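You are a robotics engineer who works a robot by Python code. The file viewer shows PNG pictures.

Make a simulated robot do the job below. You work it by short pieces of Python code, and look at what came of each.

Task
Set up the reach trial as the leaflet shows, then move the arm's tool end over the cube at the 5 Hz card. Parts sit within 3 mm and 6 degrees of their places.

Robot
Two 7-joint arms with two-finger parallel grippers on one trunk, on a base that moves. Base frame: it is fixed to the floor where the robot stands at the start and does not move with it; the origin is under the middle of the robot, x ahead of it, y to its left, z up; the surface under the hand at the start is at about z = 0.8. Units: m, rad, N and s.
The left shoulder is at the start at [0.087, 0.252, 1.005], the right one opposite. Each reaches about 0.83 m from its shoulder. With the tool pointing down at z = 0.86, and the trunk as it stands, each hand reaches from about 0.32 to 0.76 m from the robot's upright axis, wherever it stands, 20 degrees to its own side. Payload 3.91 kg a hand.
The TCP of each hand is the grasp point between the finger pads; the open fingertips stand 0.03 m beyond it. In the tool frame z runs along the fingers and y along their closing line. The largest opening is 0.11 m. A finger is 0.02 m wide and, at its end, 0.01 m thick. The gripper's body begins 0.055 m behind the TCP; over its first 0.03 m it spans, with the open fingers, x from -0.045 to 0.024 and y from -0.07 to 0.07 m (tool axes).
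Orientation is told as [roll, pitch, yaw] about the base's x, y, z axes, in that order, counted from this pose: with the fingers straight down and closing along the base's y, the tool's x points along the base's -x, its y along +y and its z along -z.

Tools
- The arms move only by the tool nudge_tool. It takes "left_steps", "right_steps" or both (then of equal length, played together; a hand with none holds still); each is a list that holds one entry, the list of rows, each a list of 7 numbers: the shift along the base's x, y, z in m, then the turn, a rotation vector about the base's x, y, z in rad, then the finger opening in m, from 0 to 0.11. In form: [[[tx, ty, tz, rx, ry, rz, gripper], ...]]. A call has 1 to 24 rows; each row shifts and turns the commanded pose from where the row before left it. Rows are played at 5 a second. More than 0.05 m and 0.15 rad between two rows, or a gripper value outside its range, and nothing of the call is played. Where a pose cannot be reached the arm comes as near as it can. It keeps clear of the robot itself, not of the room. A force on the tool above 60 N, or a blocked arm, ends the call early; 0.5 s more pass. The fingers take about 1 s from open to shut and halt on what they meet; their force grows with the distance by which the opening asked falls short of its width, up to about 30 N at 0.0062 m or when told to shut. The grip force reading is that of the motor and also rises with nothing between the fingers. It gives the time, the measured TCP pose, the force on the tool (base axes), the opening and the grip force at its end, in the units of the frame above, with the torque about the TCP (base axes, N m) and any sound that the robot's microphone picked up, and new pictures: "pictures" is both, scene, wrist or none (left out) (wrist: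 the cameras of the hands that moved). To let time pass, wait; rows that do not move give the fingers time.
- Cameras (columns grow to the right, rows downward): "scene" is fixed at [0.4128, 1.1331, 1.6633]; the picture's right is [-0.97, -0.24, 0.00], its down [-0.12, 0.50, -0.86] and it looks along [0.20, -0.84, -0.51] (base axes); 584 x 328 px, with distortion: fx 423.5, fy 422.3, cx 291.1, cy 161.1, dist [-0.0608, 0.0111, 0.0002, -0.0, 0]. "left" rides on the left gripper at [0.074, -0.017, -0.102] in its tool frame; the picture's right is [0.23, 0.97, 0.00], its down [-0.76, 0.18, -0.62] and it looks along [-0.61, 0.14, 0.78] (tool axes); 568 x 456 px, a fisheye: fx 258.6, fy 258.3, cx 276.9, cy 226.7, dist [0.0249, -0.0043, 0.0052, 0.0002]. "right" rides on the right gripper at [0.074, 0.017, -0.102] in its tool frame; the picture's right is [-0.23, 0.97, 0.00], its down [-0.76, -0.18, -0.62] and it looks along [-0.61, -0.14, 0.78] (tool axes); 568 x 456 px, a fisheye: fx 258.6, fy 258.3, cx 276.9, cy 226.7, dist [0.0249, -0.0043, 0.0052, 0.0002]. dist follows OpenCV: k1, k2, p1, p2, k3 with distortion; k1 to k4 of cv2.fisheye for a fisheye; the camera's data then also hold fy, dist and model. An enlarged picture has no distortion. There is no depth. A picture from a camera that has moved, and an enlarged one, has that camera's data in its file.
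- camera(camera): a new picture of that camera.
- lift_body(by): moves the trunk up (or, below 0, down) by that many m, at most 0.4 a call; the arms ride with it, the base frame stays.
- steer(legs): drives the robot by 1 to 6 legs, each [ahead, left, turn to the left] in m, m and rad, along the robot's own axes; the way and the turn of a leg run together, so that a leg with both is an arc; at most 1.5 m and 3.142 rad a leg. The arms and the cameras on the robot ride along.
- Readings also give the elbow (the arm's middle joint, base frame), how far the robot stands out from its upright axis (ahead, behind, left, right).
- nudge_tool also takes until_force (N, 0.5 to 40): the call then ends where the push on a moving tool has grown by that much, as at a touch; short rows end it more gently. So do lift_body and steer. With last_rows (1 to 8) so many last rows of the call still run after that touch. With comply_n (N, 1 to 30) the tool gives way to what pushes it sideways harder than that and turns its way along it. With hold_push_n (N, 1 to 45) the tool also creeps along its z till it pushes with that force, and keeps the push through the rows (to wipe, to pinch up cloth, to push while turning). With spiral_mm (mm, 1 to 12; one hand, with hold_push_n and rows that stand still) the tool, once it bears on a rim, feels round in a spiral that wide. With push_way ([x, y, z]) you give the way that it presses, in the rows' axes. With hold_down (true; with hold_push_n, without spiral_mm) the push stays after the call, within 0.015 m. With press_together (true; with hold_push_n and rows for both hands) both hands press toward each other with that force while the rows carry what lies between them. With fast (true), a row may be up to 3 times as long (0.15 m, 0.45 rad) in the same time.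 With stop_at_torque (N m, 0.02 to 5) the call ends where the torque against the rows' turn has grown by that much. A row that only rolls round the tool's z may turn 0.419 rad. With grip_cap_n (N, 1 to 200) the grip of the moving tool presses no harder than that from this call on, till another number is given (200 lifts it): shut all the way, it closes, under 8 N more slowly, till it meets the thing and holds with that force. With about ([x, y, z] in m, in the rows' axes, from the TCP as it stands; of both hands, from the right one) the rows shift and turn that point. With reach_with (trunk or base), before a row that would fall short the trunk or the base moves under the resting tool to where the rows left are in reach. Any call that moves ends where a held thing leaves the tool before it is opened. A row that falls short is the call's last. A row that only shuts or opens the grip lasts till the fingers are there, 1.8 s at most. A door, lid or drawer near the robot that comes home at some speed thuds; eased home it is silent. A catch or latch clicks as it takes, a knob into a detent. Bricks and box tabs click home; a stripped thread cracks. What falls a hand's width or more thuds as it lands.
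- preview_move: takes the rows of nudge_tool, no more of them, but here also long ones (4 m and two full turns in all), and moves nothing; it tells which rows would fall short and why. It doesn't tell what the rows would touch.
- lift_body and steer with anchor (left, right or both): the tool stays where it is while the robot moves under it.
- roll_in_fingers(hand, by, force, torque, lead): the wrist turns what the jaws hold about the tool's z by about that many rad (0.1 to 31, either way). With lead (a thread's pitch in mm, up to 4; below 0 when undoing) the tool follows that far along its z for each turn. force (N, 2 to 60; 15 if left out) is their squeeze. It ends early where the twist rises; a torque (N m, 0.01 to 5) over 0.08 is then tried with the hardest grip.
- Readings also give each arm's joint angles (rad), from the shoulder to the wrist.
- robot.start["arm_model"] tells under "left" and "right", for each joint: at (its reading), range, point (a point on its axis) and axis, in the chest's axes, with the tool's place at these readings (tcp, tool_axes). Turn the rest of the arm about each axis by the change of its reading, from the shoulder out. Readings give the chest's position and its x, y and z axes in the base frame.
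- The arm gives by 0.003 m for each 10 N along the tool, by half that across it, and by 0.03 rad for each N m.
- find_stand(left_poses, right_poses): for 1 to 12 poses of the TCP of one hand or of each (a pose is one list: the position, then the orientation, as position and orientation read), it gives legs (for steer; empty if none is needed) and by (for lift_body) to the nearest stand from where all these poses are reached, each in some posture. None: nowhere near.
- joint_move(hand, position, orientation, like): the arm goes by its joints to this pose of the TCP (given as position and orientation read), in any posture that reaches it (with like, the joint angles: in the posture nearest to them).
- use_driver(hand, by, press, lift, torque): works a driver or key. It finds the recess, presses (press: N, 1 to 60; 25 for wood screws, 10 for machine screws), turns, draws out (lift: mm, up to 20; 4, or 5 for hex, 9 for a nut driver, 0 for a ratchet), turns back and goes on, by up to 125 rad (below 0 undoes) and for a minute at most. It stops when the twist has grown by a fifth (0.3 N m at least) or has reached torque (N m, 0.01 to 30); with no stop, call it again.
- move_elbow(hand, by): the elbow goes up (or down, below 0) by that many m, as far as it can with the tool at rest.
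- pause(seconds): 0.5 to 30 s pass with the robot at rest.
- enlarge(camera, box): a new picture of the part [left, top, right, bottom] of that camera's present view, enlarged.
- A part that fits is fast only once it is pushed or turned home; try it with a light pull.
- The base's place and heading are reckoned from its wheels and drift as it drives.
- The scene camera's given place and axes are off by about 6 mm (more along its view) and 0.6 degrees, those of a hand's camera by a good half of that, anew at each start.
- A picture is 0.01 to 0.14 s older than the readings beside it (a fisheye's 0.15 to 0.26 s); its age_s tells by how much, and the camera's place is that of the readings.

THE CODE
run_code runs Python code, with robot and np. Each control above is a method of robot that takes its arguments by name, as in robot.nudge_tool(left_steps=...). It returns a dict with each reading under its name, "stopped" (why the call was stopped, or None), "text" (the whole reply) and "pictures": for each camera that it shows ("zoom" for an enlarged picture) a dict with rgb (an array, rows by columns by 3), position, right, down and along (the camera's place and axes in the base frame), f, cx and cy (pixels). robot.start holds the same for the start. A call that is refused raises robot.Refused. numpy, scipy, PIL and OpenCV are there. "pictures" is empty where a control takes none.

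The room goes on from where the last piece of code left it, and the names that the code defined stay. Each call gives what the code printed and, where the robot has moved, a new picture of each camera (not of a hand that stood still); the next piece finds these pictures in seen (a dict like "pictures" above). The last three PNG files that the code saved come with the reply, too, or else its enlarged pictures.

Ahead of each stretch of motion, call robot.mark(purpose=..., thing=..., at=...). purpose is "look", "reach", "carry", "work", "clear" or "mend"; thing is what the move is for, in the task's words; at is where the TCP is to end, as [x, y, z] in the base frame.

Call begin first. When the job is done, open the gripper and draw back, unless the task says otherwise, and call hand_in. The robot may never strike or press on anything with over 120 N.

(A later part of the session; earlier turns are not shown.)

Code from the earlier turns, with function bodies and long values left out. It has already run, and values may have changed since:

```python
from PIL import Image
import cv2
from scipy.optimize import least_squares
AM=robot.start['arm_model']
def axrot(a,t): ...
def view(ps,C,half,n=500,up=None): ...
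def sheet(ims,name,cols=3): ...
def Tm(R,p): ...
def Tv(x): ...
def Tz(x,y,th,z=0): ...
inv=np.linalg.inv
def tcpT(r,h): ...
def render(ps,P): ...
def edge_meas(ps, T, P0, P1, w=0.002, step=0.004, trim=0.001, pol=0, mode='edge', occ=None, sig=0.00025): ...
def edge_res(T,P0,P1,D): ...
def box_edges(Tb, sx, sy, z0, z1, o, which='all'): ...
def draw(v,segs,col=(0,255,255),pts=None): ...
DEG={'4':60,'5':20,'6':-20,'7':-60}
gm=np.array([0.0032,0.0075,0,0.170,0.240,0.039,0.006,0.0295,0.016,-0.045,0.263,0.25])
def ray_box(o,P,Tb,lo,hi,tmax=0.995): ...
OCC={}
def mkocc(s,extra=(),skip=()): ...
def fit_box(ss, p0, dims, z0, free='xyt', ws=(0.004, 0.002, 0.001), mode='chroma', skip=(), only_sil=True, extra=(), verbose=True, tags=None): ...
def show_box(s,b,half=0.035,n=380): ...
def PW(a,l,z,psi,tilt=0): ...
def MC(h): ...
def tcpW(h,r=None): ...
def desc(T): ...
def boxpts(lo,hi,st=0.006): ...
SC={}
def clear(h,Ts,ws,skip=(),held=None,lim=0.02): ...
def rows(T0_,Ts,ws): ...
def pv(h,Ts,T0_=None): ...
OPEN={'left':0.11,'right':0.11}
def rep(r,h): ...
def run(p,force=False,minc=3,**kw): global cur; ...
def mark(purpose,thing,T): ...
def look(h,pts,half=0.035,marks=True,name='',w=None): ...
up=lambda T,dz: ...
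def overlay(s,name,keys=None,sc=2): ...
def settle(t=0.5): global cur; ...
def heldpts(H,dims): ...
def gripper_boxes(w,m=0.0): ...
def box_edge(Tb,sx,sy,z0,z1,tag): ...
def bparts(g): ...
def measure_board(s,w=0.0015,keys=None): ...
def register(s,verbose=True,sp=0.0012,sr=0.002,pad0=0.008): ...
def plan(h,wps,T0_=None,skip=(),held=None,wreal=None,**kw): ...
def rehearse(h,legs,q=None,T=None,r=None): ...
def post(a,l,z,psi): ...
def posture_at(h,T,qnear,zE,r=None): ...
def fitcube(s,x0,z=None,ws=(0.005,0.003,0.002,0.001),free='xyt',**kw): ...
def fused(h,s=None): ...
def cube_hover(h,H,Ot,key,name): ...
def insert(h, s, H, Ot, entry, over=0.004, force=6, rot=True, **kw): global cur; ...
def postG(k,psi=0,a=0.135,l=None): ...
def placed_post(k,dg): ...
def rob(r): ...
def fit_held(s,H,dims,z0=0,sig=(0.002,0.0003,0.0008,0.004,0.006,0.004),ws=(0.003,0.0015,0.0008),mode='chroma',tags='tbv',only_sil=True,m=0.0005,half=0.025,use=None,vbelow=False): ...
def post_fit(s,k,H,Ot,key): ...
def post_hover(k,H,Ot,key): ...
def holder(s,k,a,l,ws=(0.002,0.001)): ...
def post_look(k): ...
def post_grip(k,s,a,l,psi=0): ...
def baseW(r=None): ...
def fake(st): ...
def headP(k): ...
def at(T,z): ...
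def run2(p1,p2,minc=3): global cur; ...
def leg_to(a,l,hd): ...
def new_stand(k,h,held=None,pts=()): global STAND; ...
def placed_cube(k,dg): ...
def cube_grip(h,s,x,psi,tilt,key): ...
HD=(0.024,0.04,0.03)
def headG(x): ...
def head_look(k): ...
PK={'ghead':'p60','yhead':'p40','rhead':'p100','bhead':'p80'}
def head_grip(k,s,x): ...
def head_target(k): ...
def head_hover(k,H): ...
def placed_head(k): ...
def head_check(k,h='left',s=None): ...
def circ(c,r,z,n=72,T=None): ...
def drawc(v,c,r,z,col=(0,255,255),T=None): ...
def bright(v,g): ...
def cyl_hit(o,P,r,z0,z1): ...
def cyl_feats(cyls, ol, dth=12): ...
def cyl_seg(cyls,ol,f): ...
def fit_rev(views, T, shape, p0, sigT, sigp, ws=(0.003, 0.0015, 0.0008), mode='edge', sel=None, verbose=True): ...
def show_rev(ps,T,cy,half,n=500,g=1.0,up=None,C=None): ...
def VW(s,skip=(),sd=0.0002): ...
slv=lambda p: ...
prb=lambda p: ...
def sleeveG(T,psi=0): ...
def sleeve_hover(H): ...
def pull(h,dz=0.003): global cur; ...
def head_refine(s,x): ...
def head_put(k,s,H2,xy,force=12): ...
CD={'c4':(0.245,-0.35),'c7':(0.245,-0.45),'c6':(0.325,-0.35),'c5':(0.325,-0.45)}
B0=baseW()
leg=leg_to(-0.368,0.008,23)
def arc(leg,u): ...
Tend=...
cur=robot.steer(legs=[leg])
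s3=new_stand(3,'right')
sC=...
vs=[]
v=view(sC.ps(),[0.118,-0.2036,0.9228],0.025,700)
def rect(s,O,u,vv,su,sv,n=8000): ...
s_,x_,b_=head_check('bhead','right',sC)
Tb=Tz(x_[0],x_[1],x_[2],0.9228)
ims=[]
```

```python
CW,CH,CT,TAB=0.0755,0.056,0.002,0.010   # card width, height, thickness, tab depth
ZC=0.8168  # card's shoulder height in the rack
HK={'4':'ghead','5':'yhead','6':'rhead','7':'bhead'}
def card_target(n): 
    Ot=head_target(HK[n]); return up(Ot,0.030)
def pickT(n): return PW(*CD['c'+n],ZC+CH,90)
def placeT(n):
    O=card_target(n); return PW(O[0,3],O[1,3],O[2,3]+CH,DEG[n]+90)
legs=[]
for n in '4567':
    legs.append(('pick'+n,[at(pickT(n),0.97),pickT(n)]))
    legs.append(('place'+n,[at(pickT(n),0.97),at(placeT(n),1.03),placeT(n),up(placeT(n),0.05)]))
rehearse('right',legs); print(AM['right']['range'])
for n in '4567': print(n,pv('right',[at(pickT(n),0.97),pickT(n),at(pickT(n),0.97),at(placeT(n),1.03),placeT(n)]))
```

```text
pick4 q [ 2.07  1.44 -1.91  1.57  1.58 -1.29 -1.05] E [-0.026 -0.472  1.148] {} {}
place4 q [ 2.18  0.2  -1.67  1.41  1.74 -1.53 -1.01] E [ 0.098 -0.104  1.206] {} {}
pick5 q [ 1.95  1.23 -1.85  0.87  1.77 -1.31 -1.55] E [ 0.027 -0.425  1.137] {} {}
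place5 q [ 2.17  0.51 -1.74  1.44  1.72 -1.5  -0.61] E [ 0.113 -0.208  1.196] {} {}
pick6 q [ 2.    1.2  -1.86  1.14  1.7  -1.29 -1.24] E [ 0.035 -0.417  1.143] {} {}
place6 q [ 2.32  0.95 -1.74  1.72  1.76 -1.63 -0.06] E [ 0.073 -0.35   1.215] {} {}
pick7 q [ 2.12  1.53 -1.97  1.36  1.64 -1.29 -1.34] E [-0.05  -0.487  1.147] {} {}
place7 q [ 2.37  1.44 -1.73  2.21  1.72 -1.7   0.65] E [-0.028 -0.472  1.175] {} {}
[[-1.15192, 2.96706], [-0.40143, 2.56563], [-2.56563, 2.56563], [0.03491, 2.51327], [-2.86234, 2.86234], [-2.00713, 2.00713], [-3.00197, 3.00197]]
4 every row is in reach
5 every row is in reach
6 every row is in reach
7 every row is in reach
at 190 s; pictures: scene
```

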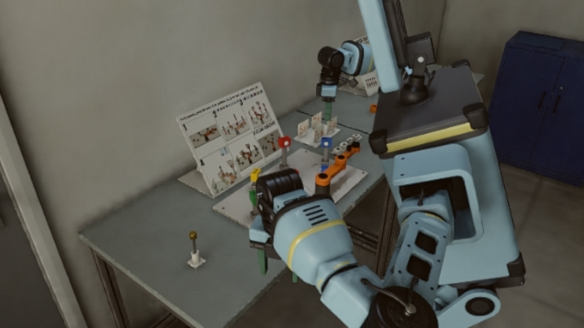

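```python
h='right'; n='4'
G=pickT(n)
mark('reach','4 Hz card',G)
p=plan(h,[(up(G,0.075),0.03),(up(G,0.015),0.03)],rc=0.03)
if run(p):
    settle(0.4)
    a,l=CD['c'+n]
    s=look(h,[[a,l-0.0375,0.845,0.035],[a,l-0.0375,ZC,0.02],[a,l-0.0375,ZC+CH,0.015],[a,l+0.0375,ZC+CH,0.02],[a,l,ZC,0.03]],name='pick4'); print(s.vis)
    print('fused',desc(fused(h)))
    overlay(s,'ov.png')
```

```text
10 rows; every row is in reach ; clearance {'fing/c4': (13.5, 27)} arm {} elbow end [-0.028 -0.474  1.15 ] tight joints {}
stopped: None | a 0.2444 l -0.3492 z 0.8874 roll 0.17 pitch 0.11 psi 90.22 | F [0.2, 0.1, -0.3] Tq [0.04, 0.01, 0.0] w 0.0301 gf 0.1 
  q [1.993, 1.454, -1.778, 1.583, 1.567, -1.349, -1.045] elbow [-0.028 -0.472  1.146]
  >> right joints allow a turn about the tool's z of: [4.014, -1.92]
Traceback (most recent call last):
  File "code112", line 6, in <module>
    settle(0.4)
    ~~~~~~^^^^^
  File "code37", line 7, in settle
    cur=robot.pause(seconds=t); return cur
Refused: 0.4 is not a number from 0.5 to 30
at 192 s; pictures: scene, right
```

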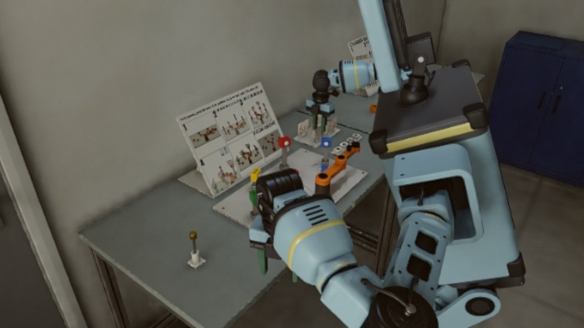

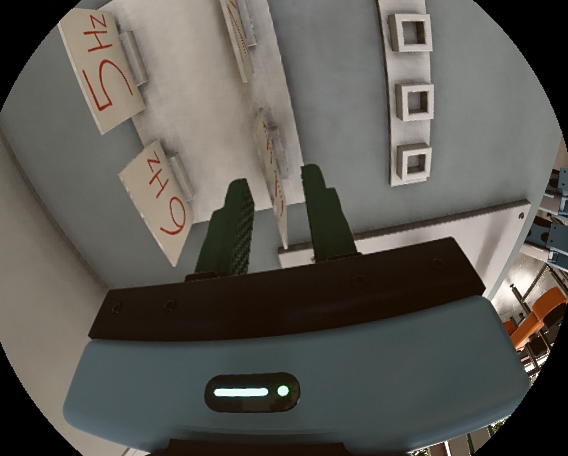

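```python
a,l=CD['c'+n]
s=look(h,[[a,l-0.0375,0.845,0.035],[a,l-0.0375,ZC,0.02],[a,l-0.0375,ZC+CH,0.015],[a,l+0.0375,ZC+CH,0.02],[a,l,ZC,0.03]]+[[*CD[k],0.84,0.045] for k in CD],name='pick4'); print(s.vis)
print('fused',desc(fused(h))); print('pred',desc(s.T@inv(MC(h))))
s.T=fused(h)@MC(h)
overlay(s,'ov.png')
v=view(s.ps(),[a,l-0.01,0.845],0.055,1000); Image.fromarray(v['rgb']).save('a.png')
```

```text
[]
fused a 0.2442 l -0.3494 z 0.8882 roll 0.22 pitch 0.05 psi 90.16
pred a 0.2439 l -0.3499 z 0.8890 roll 0.35 pitch 0.03 psi 90.14
at 192 s; pictures: ov.png, a.png
```

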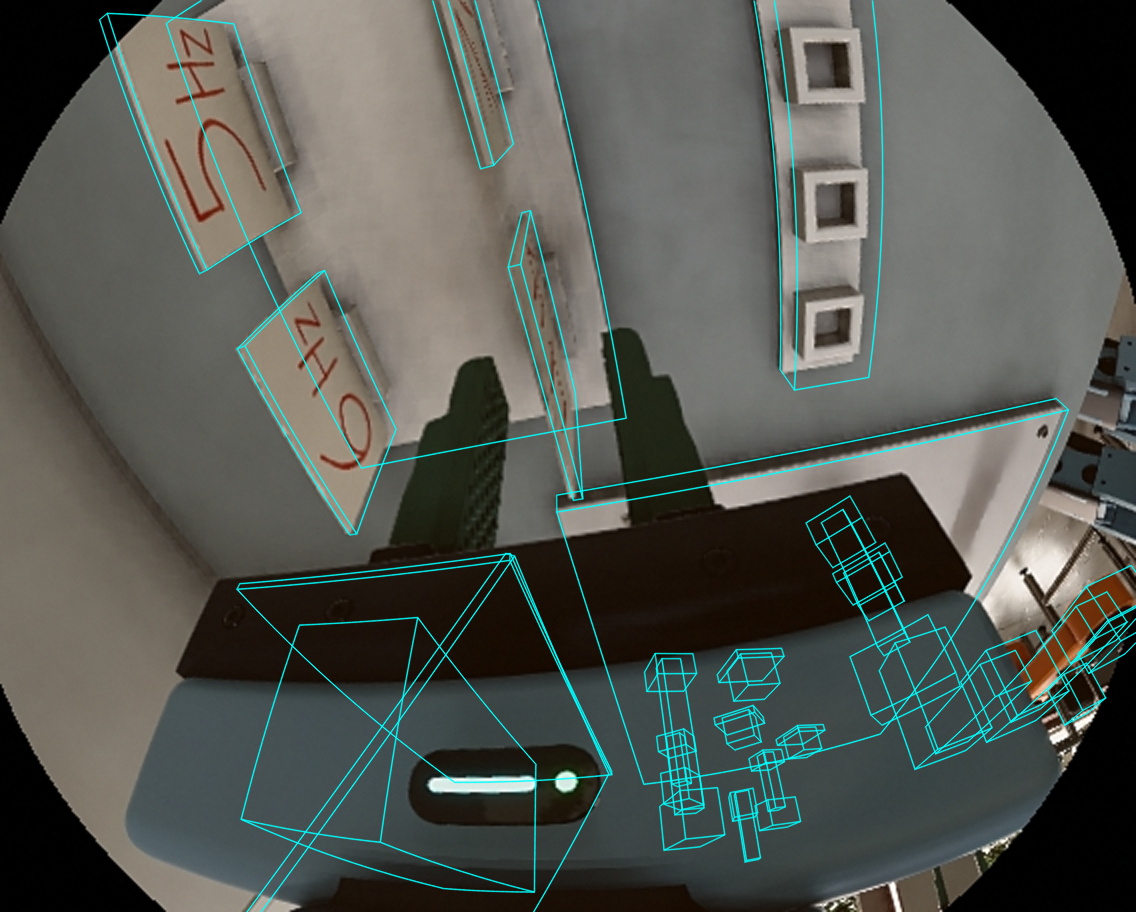

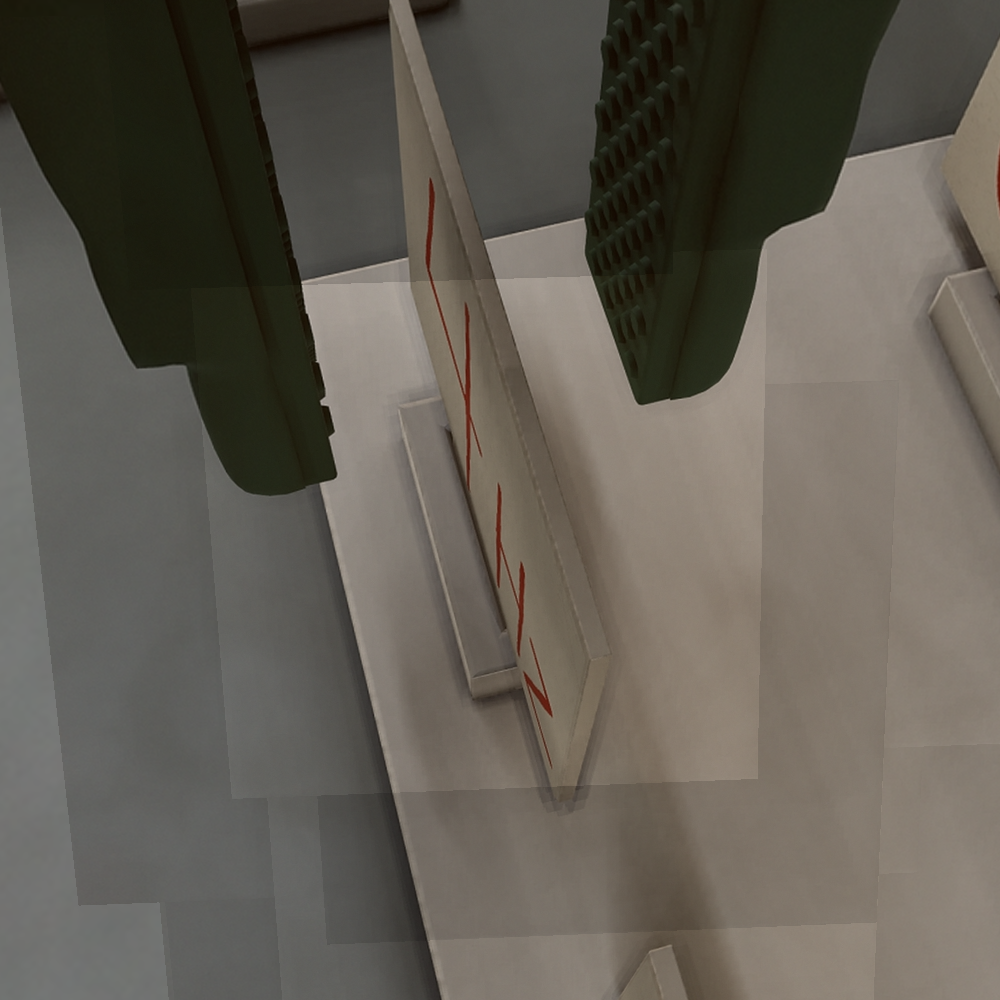

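```python
def cardT(k,p,z0): # p=(da,dl,yaw,lean)
    return Tz(CD[k][0]+p[0],CD[k][1]+p[1],p[2],z0)@Tm(axrot(np.array([0,1.,0]),p[3]),[0,0,0])
CP={'c4':np.array([0,0,0,0.015]),'c6':np.array([0,0,0,0.015]),'c7':np.array([0,0,0,-0.015]),'c5':np.array([0,0,0,-0.015])}
CG=np.array([CT,CW,CH,ZC])
def cbox(k,CP,CG): return (cardT(k,CP[k],CG[3]),CG[0],CG[1],0,CG[2])
def cocc(keys): return [(cardT(k,CP[k],CG[3]),[-0.0015,-0.039,0],[0.0015,0.039,0.057]) for k in keys]
def fit_cards(fixed,free,keys,ws=(0.002,0.0012,0.0007,0.0005),fitG=True,sp=0.001,sr=0.003):
    global CG
    T0=free.T.copy(); xs=np.zeros(6); CG0=CG.copy(); CP0={k:CP[k].copy() for k in keys}; bp=bparts(gm)
    for it,w in enumerate(ws):
        ob=[]
        for s in fixed+[free]:
            ps=s.ps()
            for k in keys:
                occ=mkocc(s,cocc([j for j in keys if j!=k]))
                for tag,P0,P1,sil in box_edges(*cbox(k,CP,CG),s.T[:3,3]):
                    if it<2 and not sil: continue
                    if tag[0]=='b' and it<2: continue
                    m=edge_meas(ps,s.T,P0,P1,w,step=0.006,trim=0.0005,occ=occ,mode='edge',sig=0.0002)
                    if m: ob.append((s,k,tag,np.array([a for a,_ in m])))
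        try: measure_board(free,max(w,0.001),'B')
        except Exception as e: free.eo=[]
        def un(x):
            P={k:x[10+4*i:14+4*i] for i,k in enumerate(keys)}; return T0@Tv(x[:6]),x[6:10],P
        def f(x):
            T,G_,P=un(x); r=[x[:3]/sp,x[3:6]/sr,(G_-CG0)/(np.array([0.0005,0.002,0.002,0.001]) if fitG else 1e-5)]
            for k in keys: r.append((P[k]-(0 if fitG else CP0[k]))/(np.array([0.0004,0.0004,0.01,0.05]) if fitG else np.array([0.0002,0.0002,0.003,0.004])))
            for s,k,tag,D in ob: r.append(rob(edge_res(T if s is free else s.T,*box_edge(*cbox(k,P,G_),tag),D)/(0.0005 if it==0 else 0.0002)))
            for kk,tag,D in free.eo: r.append(rob(edge_res(T,*box_edge(*bp[kk],tag),D)/0.0003))
            return np.concatenate(r)
        so=least_squares(f,np.r_[xs,CG,np.concatenate([CP[k] for k in keys])],x_scale=0.001); xs=so.x[:6]
        free.T,CG,P=un(so.x); CP.update({k:v.copy() for k,v in P.items()})
    free.Tt=free.T@inv(MC(free.cam))
    print('n',len(so.fun),'med %.2f'%np.median(np.abs(so.fun)),'dev',np.round(xs*1000,1),'G',np.round(CG,4),{k:np.round(CP[k]*1000,1) for k in keys},'\n tool',desc(free.Tt))
s.T=fused(h)@MC(h); sK=s
fit_cards([sC],s,list(CD))
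vs=[]
for sh,k in ((s,'c4'),(s,'c6'),(s,'c5'),(sC,'c4')):
    vs.append(show_box(sh,cbox(k,CP,CG),0.048,750))
sheet(vs,'a.png',2)
```

```text
n 487 med 0.25 dev [-0.4  0.4 -0.6 -1.6  5.1  2.5] G [0.002  0.0757 0.0557 0.8166] {'c4': array([ 0.1,  0.3,  1.1, 20.4]), 'c7': array([ -0.2,   0.4,   0.2, -15.6]), 'c6': array([ 0.1,  0.2, -0.5, 23.1]), 'c5': array([ -0.3,   0.4,  -0.2, -15.5])} 
 tool a 0.2440 l -0.3492 z 0.8890 roll 0.50 pitch -0.11 psi 90.22
at 192 s; pictures: a.png
```

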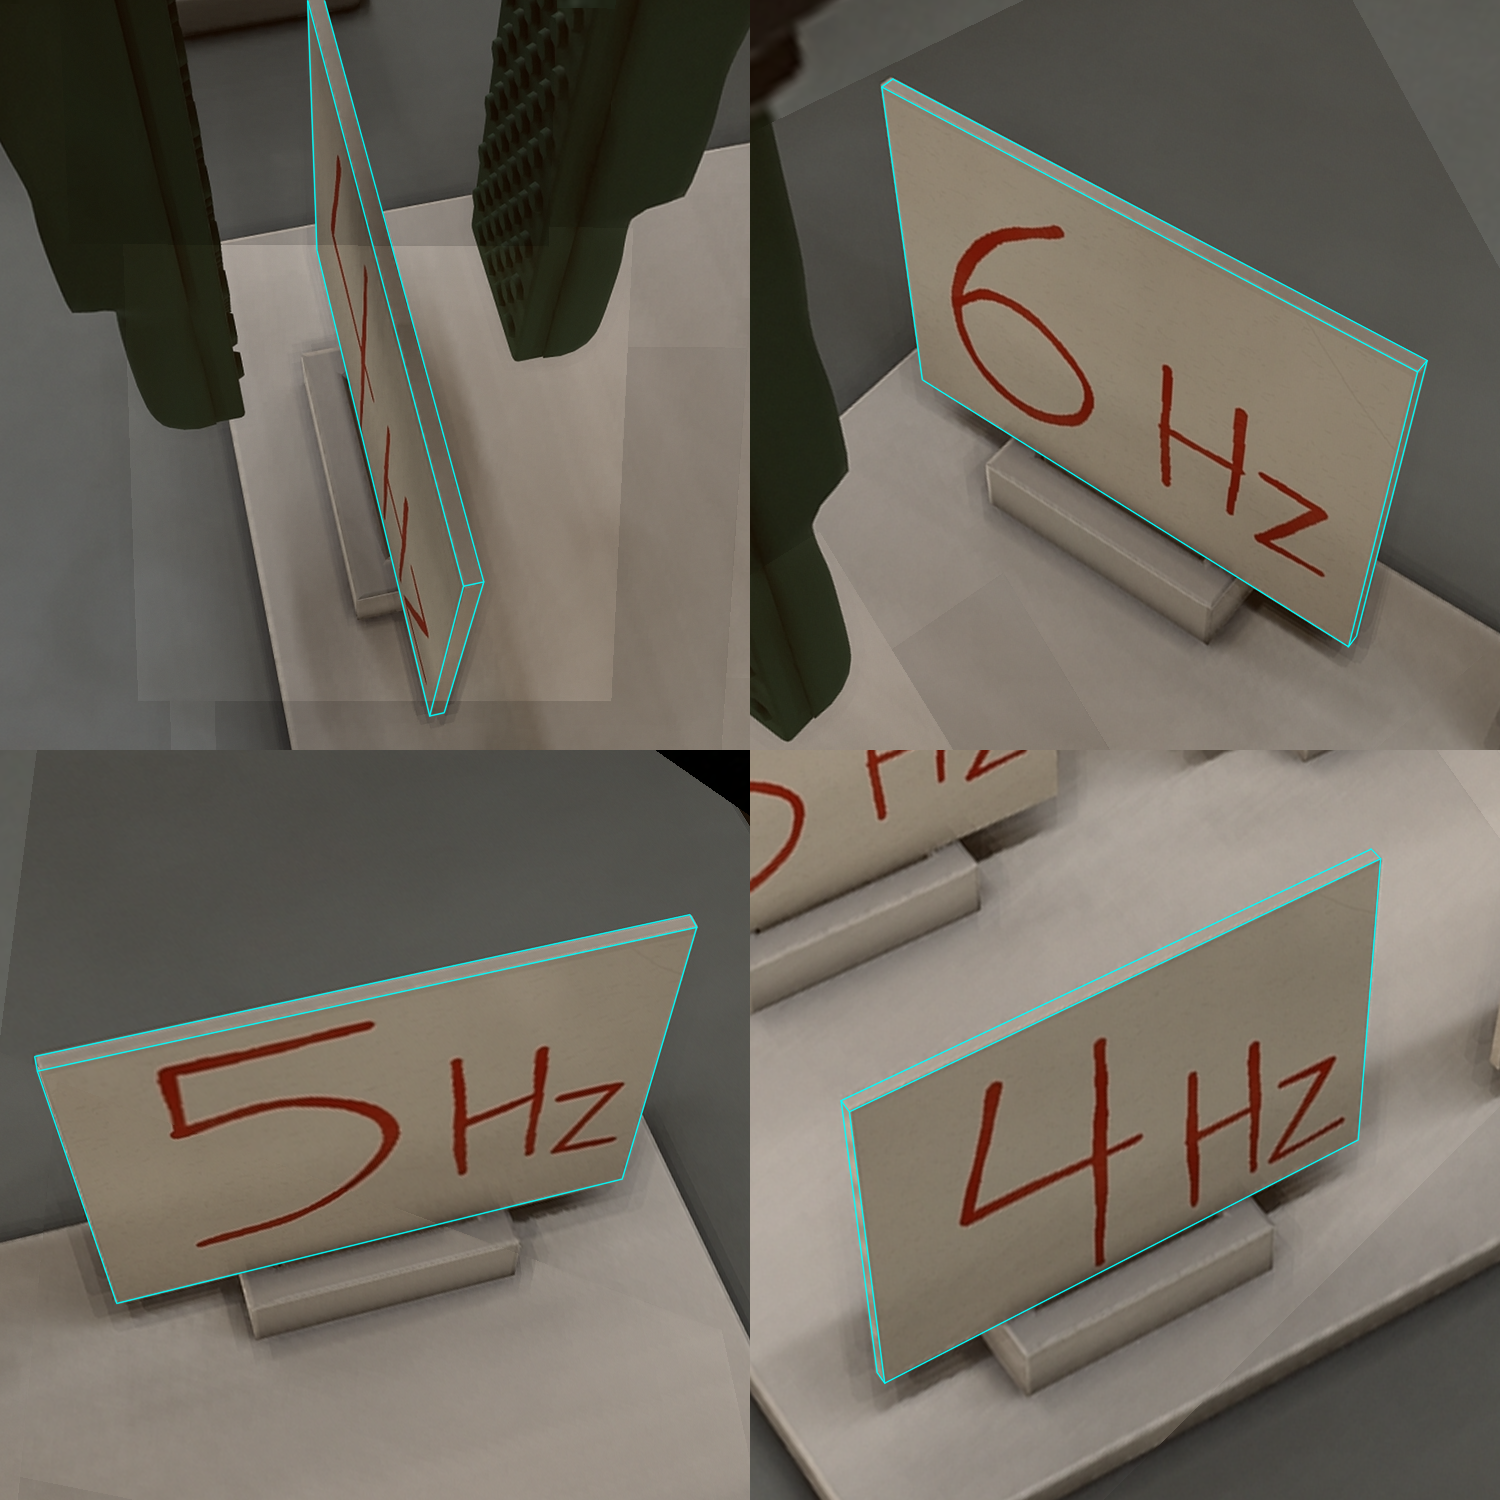

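```python
CW,CH=0.076,0.056; ZC=0.8166; CG=np.array([CT,CW-0.0002,CH-0.0002,ZC])
def card_grip(n,s):
    global cur
    k='c'+n; O=Tz(CD[k][0]+CP[k][0],CD[k][1]+CP[k][1],0,ZC); G=PW(O[0,3],O[1,3],ZC+CH,90)
    Ts=[up(G,0.005),G]; R_=rows(s.Tt,Ts,[0.024,0.018])+[[0,0,0,0,0,0,0.0]]
    cur=robot.nudge_tool(right_steps=[R_]); OPEN['right']=0.0; rep(cur,'right')
    return inv(G)@O
HC=card_grip('4',sK); print(np.round(HC,4))
```

```text
stopped: None | a 0.2460 l -0.3500 z 0.8717 roll -0.29 pitch 0.17 psi 89.76 | F [-1.3, 1.1, 0.8] Tq [0.06, 0.1, 0.0] w 0.0013 gf 29.8 
  q [1.979, 1.438, -1.827, 1.566, 1.562, -1.286, -1.037] elbow [-0.024 -0.473  1.146]
  >> right joints allow a turn about the tool's z of: [4.014, -1.92]
[[-0.    -1.     0.     0.   ]
 [-1.     0.     0.     0.   ]
 [ 0.     0.    -1.     0.056]
 [ 0.     0.     0.     1.   ]]
at 194 s; pictures: scene, right
```

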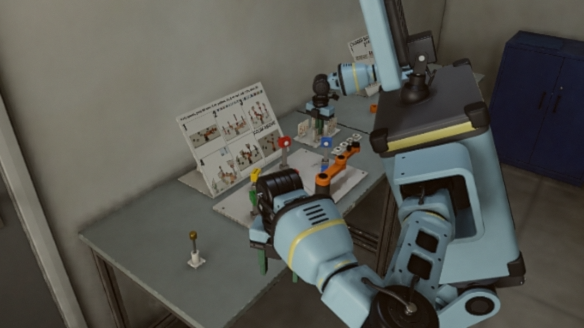

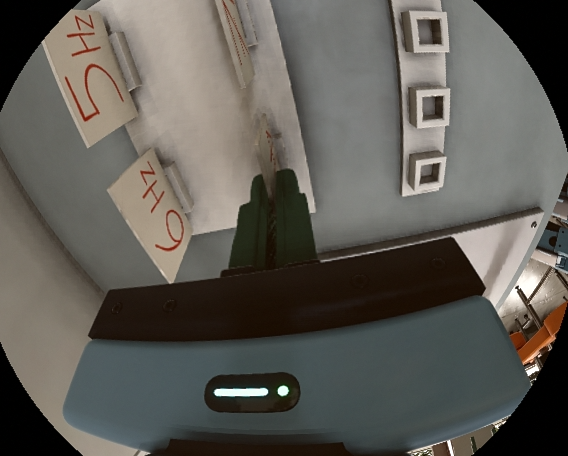

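```python
TABD=0.014
def cardpts(H): 
    P=np.vstack([boxpts([-0.001,-0.038,0],[0.001,0.038,0.056],0.005),boxpts([-0.001,-0.014,-TABD],[0.001,0.014,0],0.004)]); return P@H[:3,:3].T+H[:3,3]
def card_look(H,name,extra=(),marks=True):
    Tt=tcpW('right'); pts=[[*(Tt@H@[0,y,z,1])[:3],r] for y,z,r in ((-0.038,0.056,0.012),(-0.038,0.028,0.015),(-0.038,0,0.015),(-0.014,-0.005,0.018))]
    s=look('right',pts+list(extra),name=name,marks=marks); s.rd=tcpT(cur,'right'); return s
def show_held(s,H,n=900,half=0.03,tabw=0.028,tabd=0.010):
    Tc=MC(s.cam); ps=s.ps(Tc); v=view(ps,(H@[0,-0.025,0.01,1])[:3],half,n,up=[0,0,-1.]); raw=v['rgb'].copy()
    draw(v,[(e[1],e[2]) for e in box_edges(H,CG[0],CG[1],0,CG[2],Tc[:3,3])]); draw(v,[(e[1],e[2]) for e in box_edges(H,CG[0],tabw,-tabd,0,Tc[:3,3])],(255,255,0))
    return [raw,v['rgb']]
sg=card_look(HC,'grip4',marks=False)
sheet(show_held(sg,HC,750),'a.png',2)
Gp=card_target('4')@inv(HC); print(desc(Gp))
T0=tcpW(h)
wps=[(up(T0,0.06),0),(PW(0.19,-0.2,1.03,112),0),(PW(0.16,0.05,1.03,135),0),(up(Gp,0.032),0)]
p=plan(h,wps,held=cardpts(HC),skip=('c4',),wreal=0.002,rc=0.035)
print([np.round(T[:3,3],3) for T in p['Ts']])
```

```text
a 0.1175 l 0.2035 z 0.9588 roll 0.00 pitch 0.00 psi 150.00
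16 rows; every row is in reach ; clearance {'held/crack': (-6.5, 0), 'held/table': (9.6, 0), 'held/ghead': (18.0, 47)} arm {} elbow end [ 0.1   -0.105  1.187] tight joints {}
[array([ 0.246, -0.35 ,  0.898]), array([ 0.241, -0.335,  0.939]), array([ 0.228, -0.301,  0.964]), array([ 0.215, -0.266,  0.987]), array([ 0.201, -0.231,  1.01 ]), array([ 0.19 , -0.192,  1.027]), array([ 0.184, -0.148,  1.03 ]), array([ 0.178, -0.104,  1.03 ]), array([ 0.173, -0.06 ,  1.03 ]), array([ 0.168, -0.016,  1.03 ]), array([0.163, 0.028, 1.03 ]), array([0.154, 0.071, 1.024]), array([0.143, 0.112, 1.014]), array([0.131, 0.154, 1.004]), array([0.122, 0.187, 0.995]), array([0.118, 0.204, 0.991])]
at 194 s; pictures: scene, a.png
```

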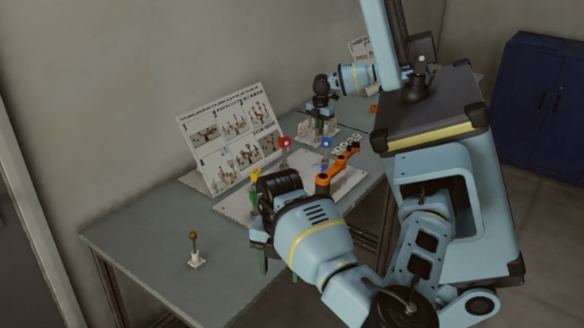

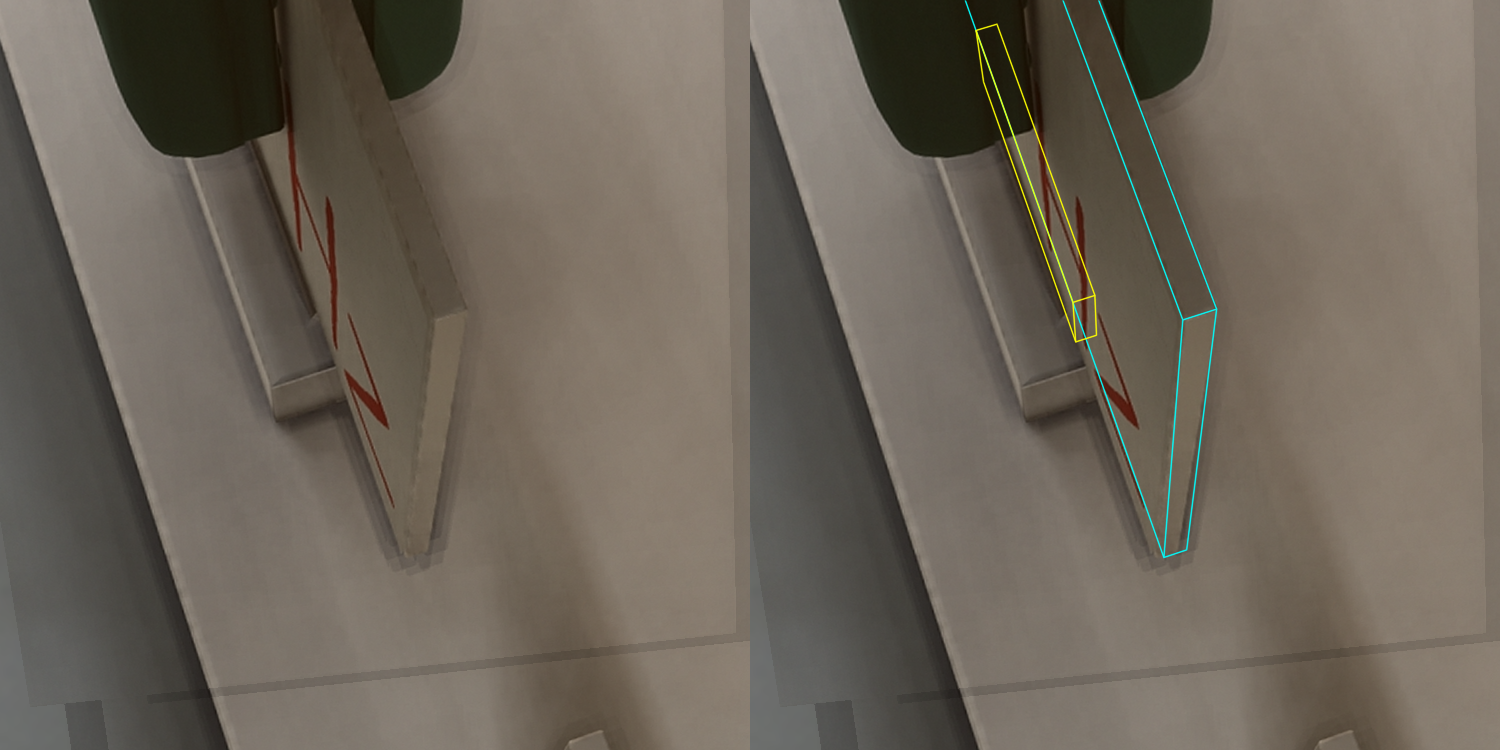

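```python
def card_carry(n,H,via,hov=0.032):
    Gp=card_target(n)@inv(H); T0=tcpW('right'); T1=up(T0,0.02)
    p=plan('right',[(up(T0,0.06),0)]+[(v,0) for v in via]+[(up(Gp,hov),0)],T0_=T1,held=cardpts(H),skip=('c'+n,),wreal=0.002,rc=0.03)
    p['rows']=[[0,0,0.007,0,0,0,0.0],[0,0,0.013,0,0,0,0.0]]+p['rows']
    mark('carry','%s Hz card'%n,Gp)
    r=run(p)
    if r: SC.pop('c'+n,None); settle()
    return r
def card_hover(n,H):
    Ot=card_target(n)
    s=card_look(H,'hov'+n,extra=[[*Ot[:3,3],0.028]])
    OCC['held']=[(s.T@inv(MC('right'))@H,[-0.002,-0.04,-0.015],[0.002,0.04,0.058])]; register(s); OCC.pop('held'); print('  read:',desc(tcpW('right')))
    return s
if card_carry('4',HC,[PW(0.19,-0.2,1.03,112),PW(0.15,0.10,1.025,140)]):
    s=card_hover('4',HC); sheet(show_held(s,HC,750),'a.png',2); overlay(s,'ov.png')
```

```text
16 rows; every row is in reach ; clearance {'held/crack': (13.2, 0), 'held/ghead': (18.0, 47)} arm {} elbow end [ 0.1   -0.105  1.187] tight joints {}
stopped: None | a 0.1182 l 0.2030 z 0.9889 roll -0.40 pitch -0.29 psi 150.04 | F [0.0, -0.4, 0.1] Tq [0.02, -0.03, 0.03] w 0.001 gf 30.3 
  q [2.149, 0.201, -1.684, 1.426, 1.716, -1.501, -1.007] elbow [ 0.097 -0.106  1.194]
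  >> right joints allow a turn about the tool's z of: [4.014, -1.92]
reg ['E', 'D', 'C', 'l4', 'l5'] {'F4': 2, 'S4': 3, 'F5': 5, 'B': 22, 'L4': 8, 'L5': 8, 'L6': 5, 'L7': 5} med 0.26 dev [-1.5  1.1  2.   1.2  2.9  1.9] 
  tool: a 0.1175 l 0.2037 z 0.9907 roll -0.05 pitch -0.21 psi 149.88
  read: a 0.1178 l 0.2029 z 0.9892 roll -0.40 pitch -0.29 psi 150.04
at 198 s; pictures: scene, right, a.png, ov.png
```

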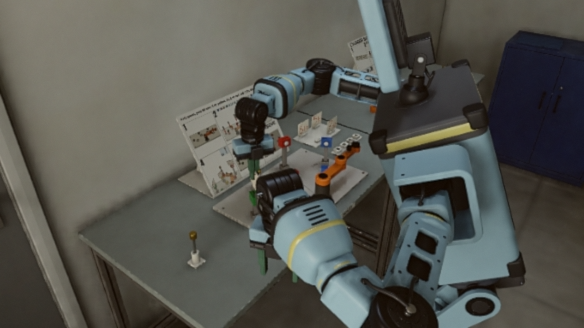

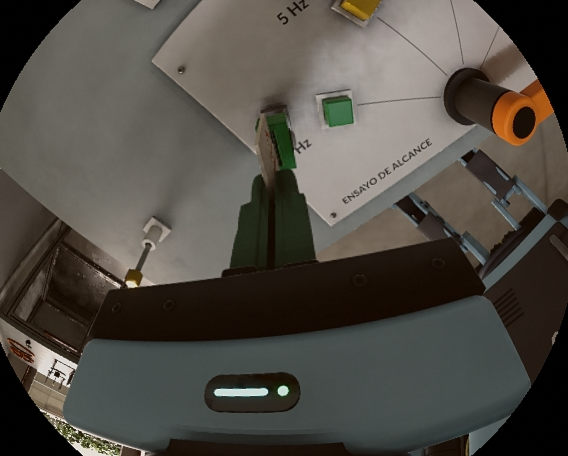

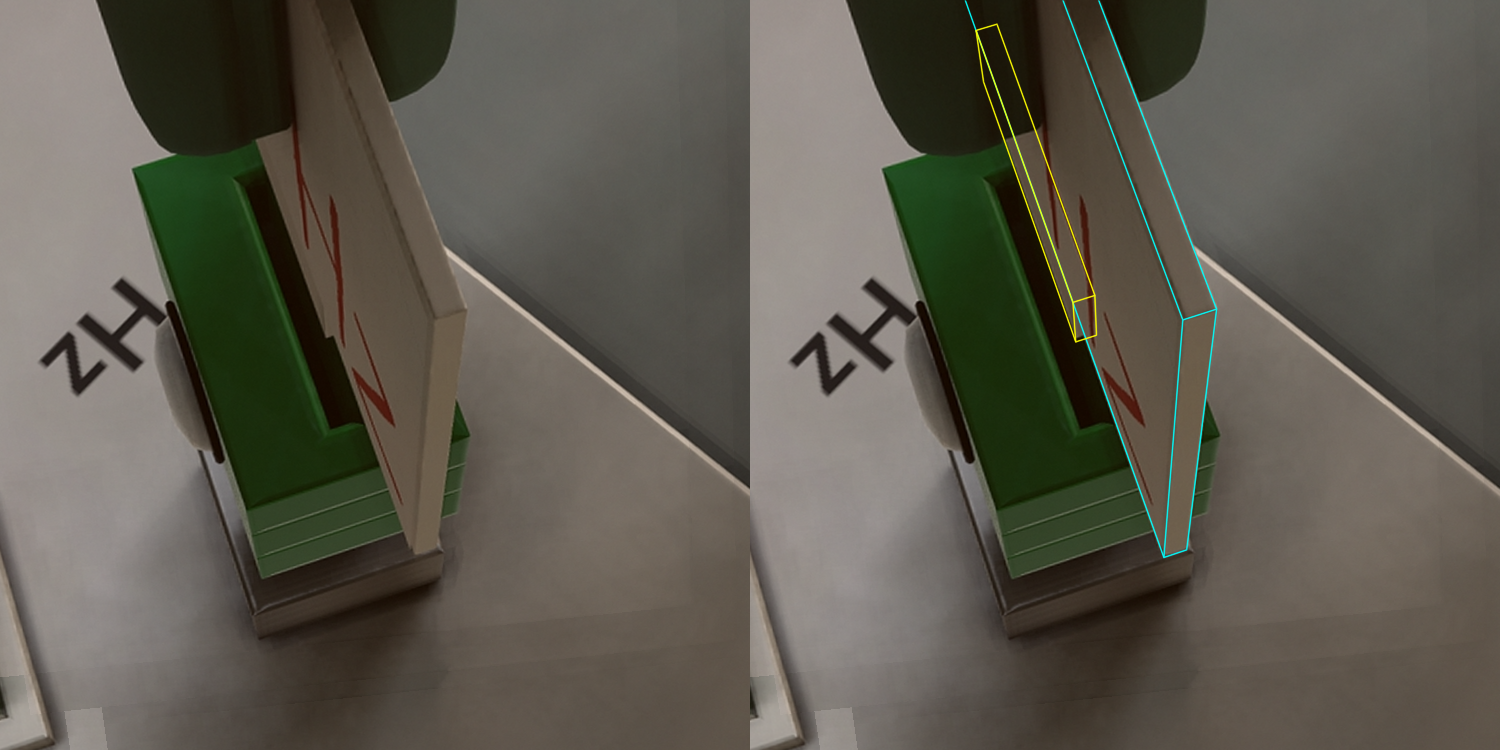

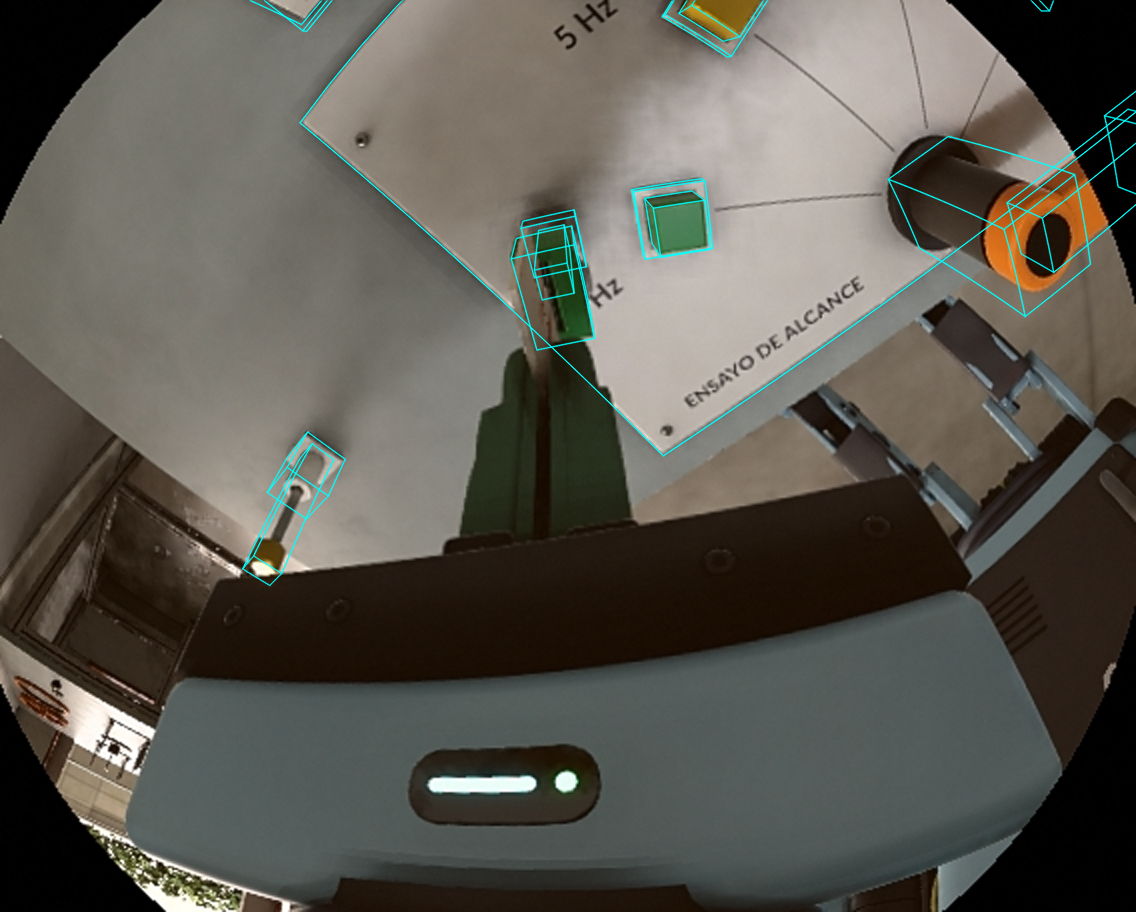

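```python
TABD=0.010
def fit_held_card(s,H):
    Tc=MC(s.cam); ps=s.ps(Tc); x=np.zeros(6); bl=[(np.eye(4),lo,hi) for lo,hi in gripper_boxes(0.003,0.0005)]
    occ=lambda o,C:any(ray_box(o,C,*b) for b in bl) or C[0]<0.013
    sig=np.array([0.0003,0.001,0.0008,0.004,0.006,0.004])
    def E(Hh):
        W_=lambda x_,y,z:(Hh@[x_,y,z,1])[:3]; t=CG[0]/2; w=CG[1]/2; hh=CG[2]
        return [(W_(t,-w,hh),W_(t,0,hh)),(W_(-t,-w,hh),W_(-t,0,hh)),(W_(t,-w,0),W_(t,-w,hh)),(W_(-t,-w,0),W_(-t,-w,hh)),(W_(-t,-w,0),W_(-t,-0.016,0)),
                (W_(-t,-w,hh),W_(t,-w,hh)),(W_(-t,-w,0),W_(t,-w,0)),(W_(-t,-0.014,-TABD),W_(-t,0.0,-TABD))]
    for w in (0.0009,0.0005):
        ob=[]
        for i,(P0,P1) in enumerate(E(H@Tv(x))):
            short=i in(5,6)
            m=edge_meas(ps,Tc,P0,P1,w*(1.6 if short else 1),step=0.0005 if short else 0.004,trim=0.0003 if short else 0.001,occ=(lambda o,C:any(ray_box(o,C,*b) for b in bl)) if i==7 else occ,mode='edge',sig=0.00015)
            if m: ob.append((i,np.array([a for a,_ in m])))
        f=lambda y:np.concatenate([rob(edge_res(Tc,*E(H@Tv(y))[i],D)/0.00015) for i,D in ob]+[y/sig])
        so=least_squares(f,x,x_scale=0.001); x=so.x
    print('held',np.round(x*1000,1),[(i,len(D)) for i,D in ob],'med %.2f'%np.median(np.abs(so.fun[:-6])))
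    return H@Tv(x)
def head_fit(n,s,H):
    k=HK[n]; Ot=head_target(k); ex=[(s.Tt@H,[-0.0018,-0.039,0],[0.0018,0.039,0.057]),(s.Tt@H,[-0.0018,-0.015,-0.011],[0.0018,0.015,0])]
    x,b=fit_box([s],(*Ot[:2,3],np.radians(DEG[n])),HD,Ot[2,3],'xyt',ws=(0.0015,0.0008,0.0005),mode='edge',only_sil=False,tags='t',skip=[k,PK[k]],extra=ex)
    print('  head off',np.round((x[:2]-Ot[:2,3])*1000,1),round(np.degrees(x[2])-DEG[n],1))
    O=Tz(x[0],x[1],x[2],Ot[2,3]+0.03)
    v=bright(view(s.ps(),O[:3,3],0.028,750,up=[0,0,1.]),1.4); draw(v,[(e[1],e[2]) for e in box_edges(*b,s.T[:3,3])]); draw(v,[(e[1],e[2]) for e in box_edges(O,0.0054,0.0316,-0.001,0,s.T[:3,3]) if e[0][0]=='t'],(255,255,0))
    return O,v['rgb']
H4=fit_held_card(s,HC); O4,v=head_fit('4',s,H4)
sheet([show_held(s,H4,750)[1],v],'a.png',2)
print('tab now',desc(s.Tt),np.round((inv(O4)@s.Tt@H4@[0,0,-TABD,1])[:3]*1000,2))
```

```text
held [ 0.1  0.1 -0.2  1.6  1.5 -1.3] [(0, 6), (1, 6), (2, 13), (3, 13), (4, 5), (5, 3), (6, 3), (7, 3)] med 0.29
[0.1178 0.2031] 59.6 [0.024  0.04   0.03   0.8728] n 12 med 0.16
  head off [ 0.3 -0.4] -0.4
tab now a 0.1175 l 0.2037 z 0.9907 roll -0.05 pitch -0.21 psi 149.88 [ 0.51  0.92 21.69]
at 198 s; pictures: a.png
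```

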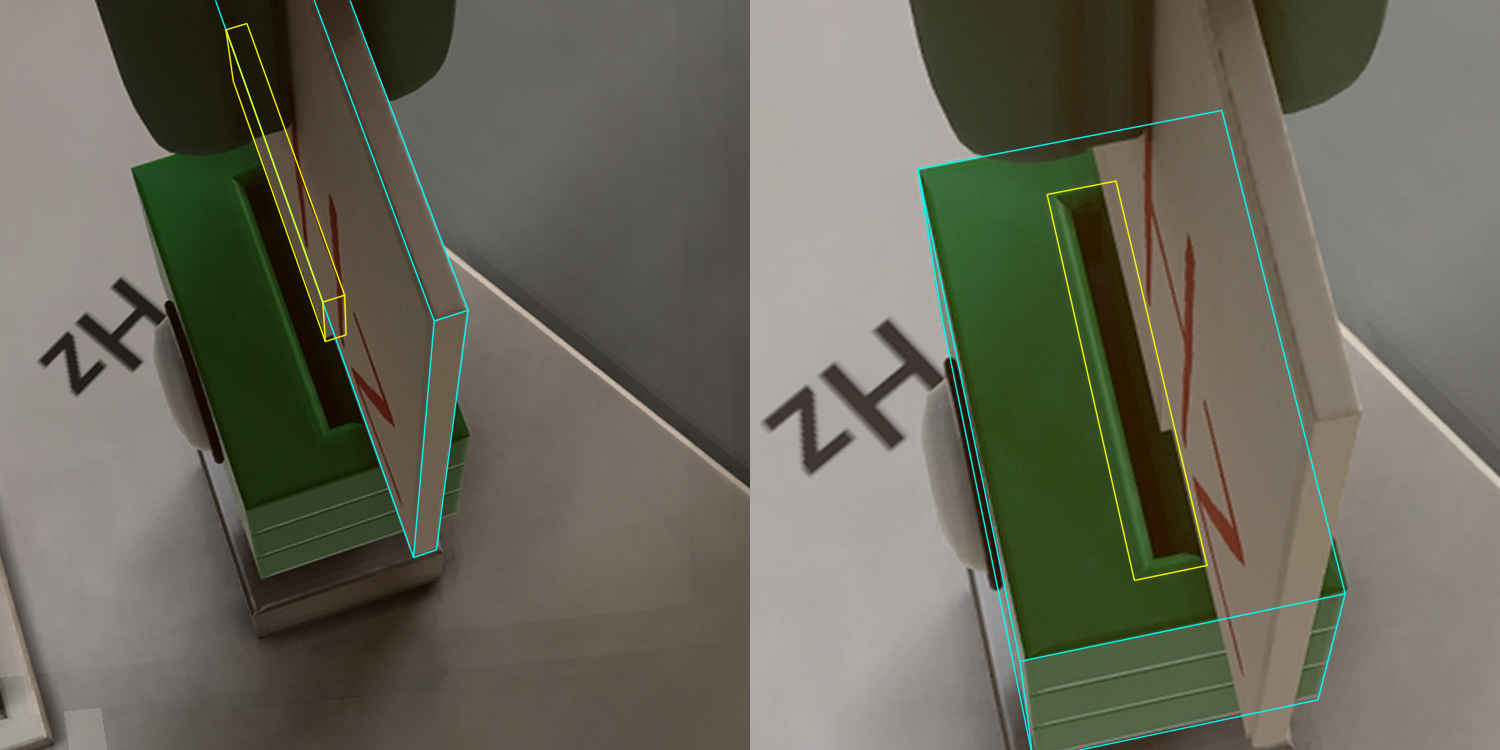

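```python
def goal(n,O): 
    N=card_target(n); return Tz(0.7*O[0,3]+0.3*N[0,3],0.7*O[1,3]+0.3*N[1,3],np.radians(DEG[n]),N[2,3])
Og=goal('4',O4)
d=insert('right',s,H4,Og,0.010,over=0.003,force=5); print(d)
s2=card_hover('4',H4); H4b=fit_held_card(s2,H4)
print('card vs seat (mm)',np.round((inv(Og)@s2.Tt@H4b)[:3,3]*1000,2))
sheet(show_held(s2,H4b,750),'a.png',2)
```

```text
stopped: stopped in row 7 (right hand): the force on the tool changed by as much as was asked; the commanded pose now lies on the row's line, as far along as the tool got | a 0.1176 l 0.2020 z 0.9655 roll -0.23 pitch 0.34 psi 150.38 | F [-0.2, -0.5, -0.7] Tq [-0.01, 0.0, 0.03] w 0.001 gf 30.0 
  q [2.108, 0.199, -1.698, 1.431, 1.676, -1.478, -1.007] elbow [ 0.101 -0.107  1.182]
  >> right joints allow a turn about the tool's z of: [4.014, -1.92]
  >> stopped in row 7 (right hand): the force on the tool changed by as much as was asked; the commanded pose now lies on the row's line, as far along as the tool got
  went down 0.0237 of expected 0.0317
0.007986314236745562
reg ['E', 'D', 'C'] {'F4': 2, 'S4': 3, 'F5': 2, 'B': 22, 'L4': 8, 'L5': 8, 'L6': 8, 'L7': 8} med 0.28 dev [-1.1  0.5  1.4  0.5 -1.5  1.4] 
  tool: a 0.1176 l 0.2023 z 0.9677 roll -0.08 pitch 0.20 psi 150.35
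  read: a 0.1176 l 0.2020 z 0.9655 roll -0.23 pitch 0.34 psi 150.38
held [ 0.   0.1 -0.1  1.1  1.1  0.8] [(0, 6), (1, 6), (2, 13), (3, 13), (4, 5), (5, 3), (6, 3), (7, 2)] med 0.34
card vs seat (mm) [-0.67 -0.29  8.61]
at 200 s; pictures: scene, right, a.png
```

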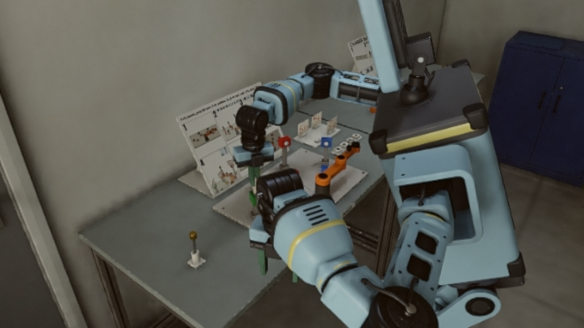

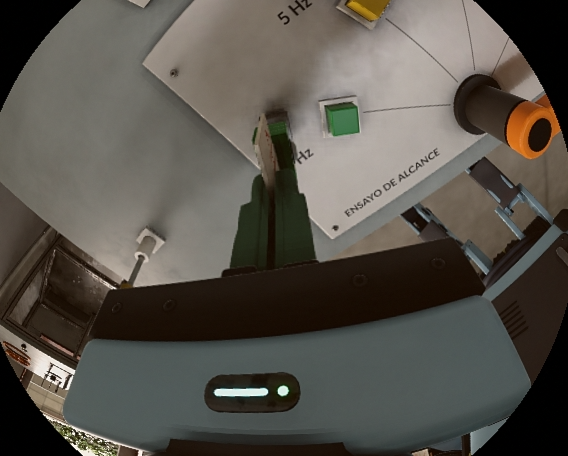

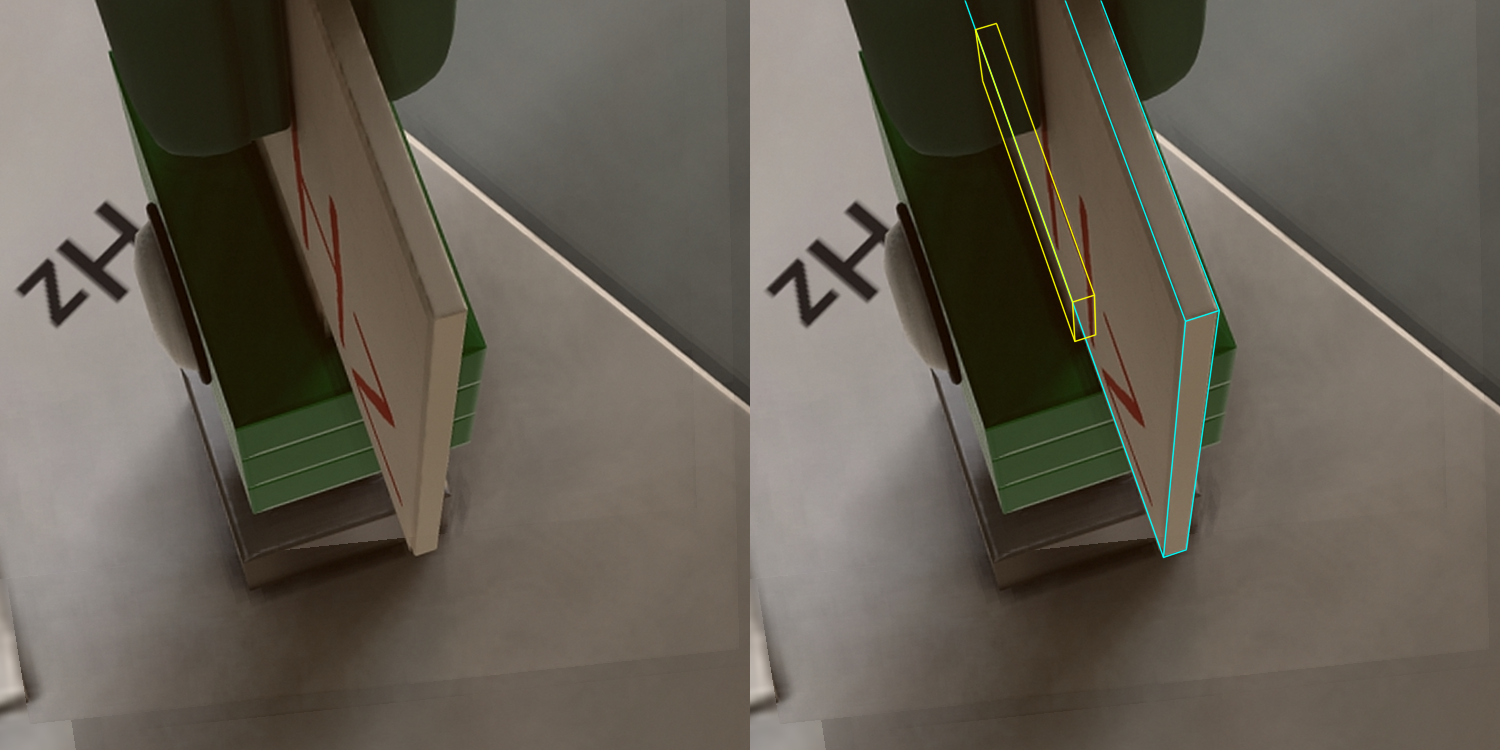

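```python
O4b,v=head_fit('4',s2,H4b)
print('card vs head (mm)',np.round((inv(O4b)@s2.Tt@H4b)[:3,3]*1000,2),'tab bottom',np.round((inv(O4b)@s2.Tt@H4b@[0,0,-TABD,1])[:3]*1000,2))
C=(O4b@[0,-0.012,0,1])[:3]
sz=look('right',[[*C,0.006]],marks=False); sz.T=s2.T
v1=bright(view(sz.ps(),C,0.012,750,up=[0,0,1.]),2.2)
sheet([v1['rgb'],v],'a.png',2)
C=(s.Tt@H4@[0,-0.014,-0.008,1])[:3]; v2=bright(view(s.ps(),C,0.012,750,up=[0,0,1.]),1.8); Image.fromarray(v2['rgb']).save('b.png')
```

```text
[0.1176 0.2027] 61.4 [0.024  0.04   0.03   0.8728] n 9 med 0.25
  head off [ 0.1 -0.8] 1.4
card vs head (mm) [-0.19 -0.18  8.61] tab bottom [-0.2  -0.18 -1.39]
at 200 s; pictures: a.png, b.png
```

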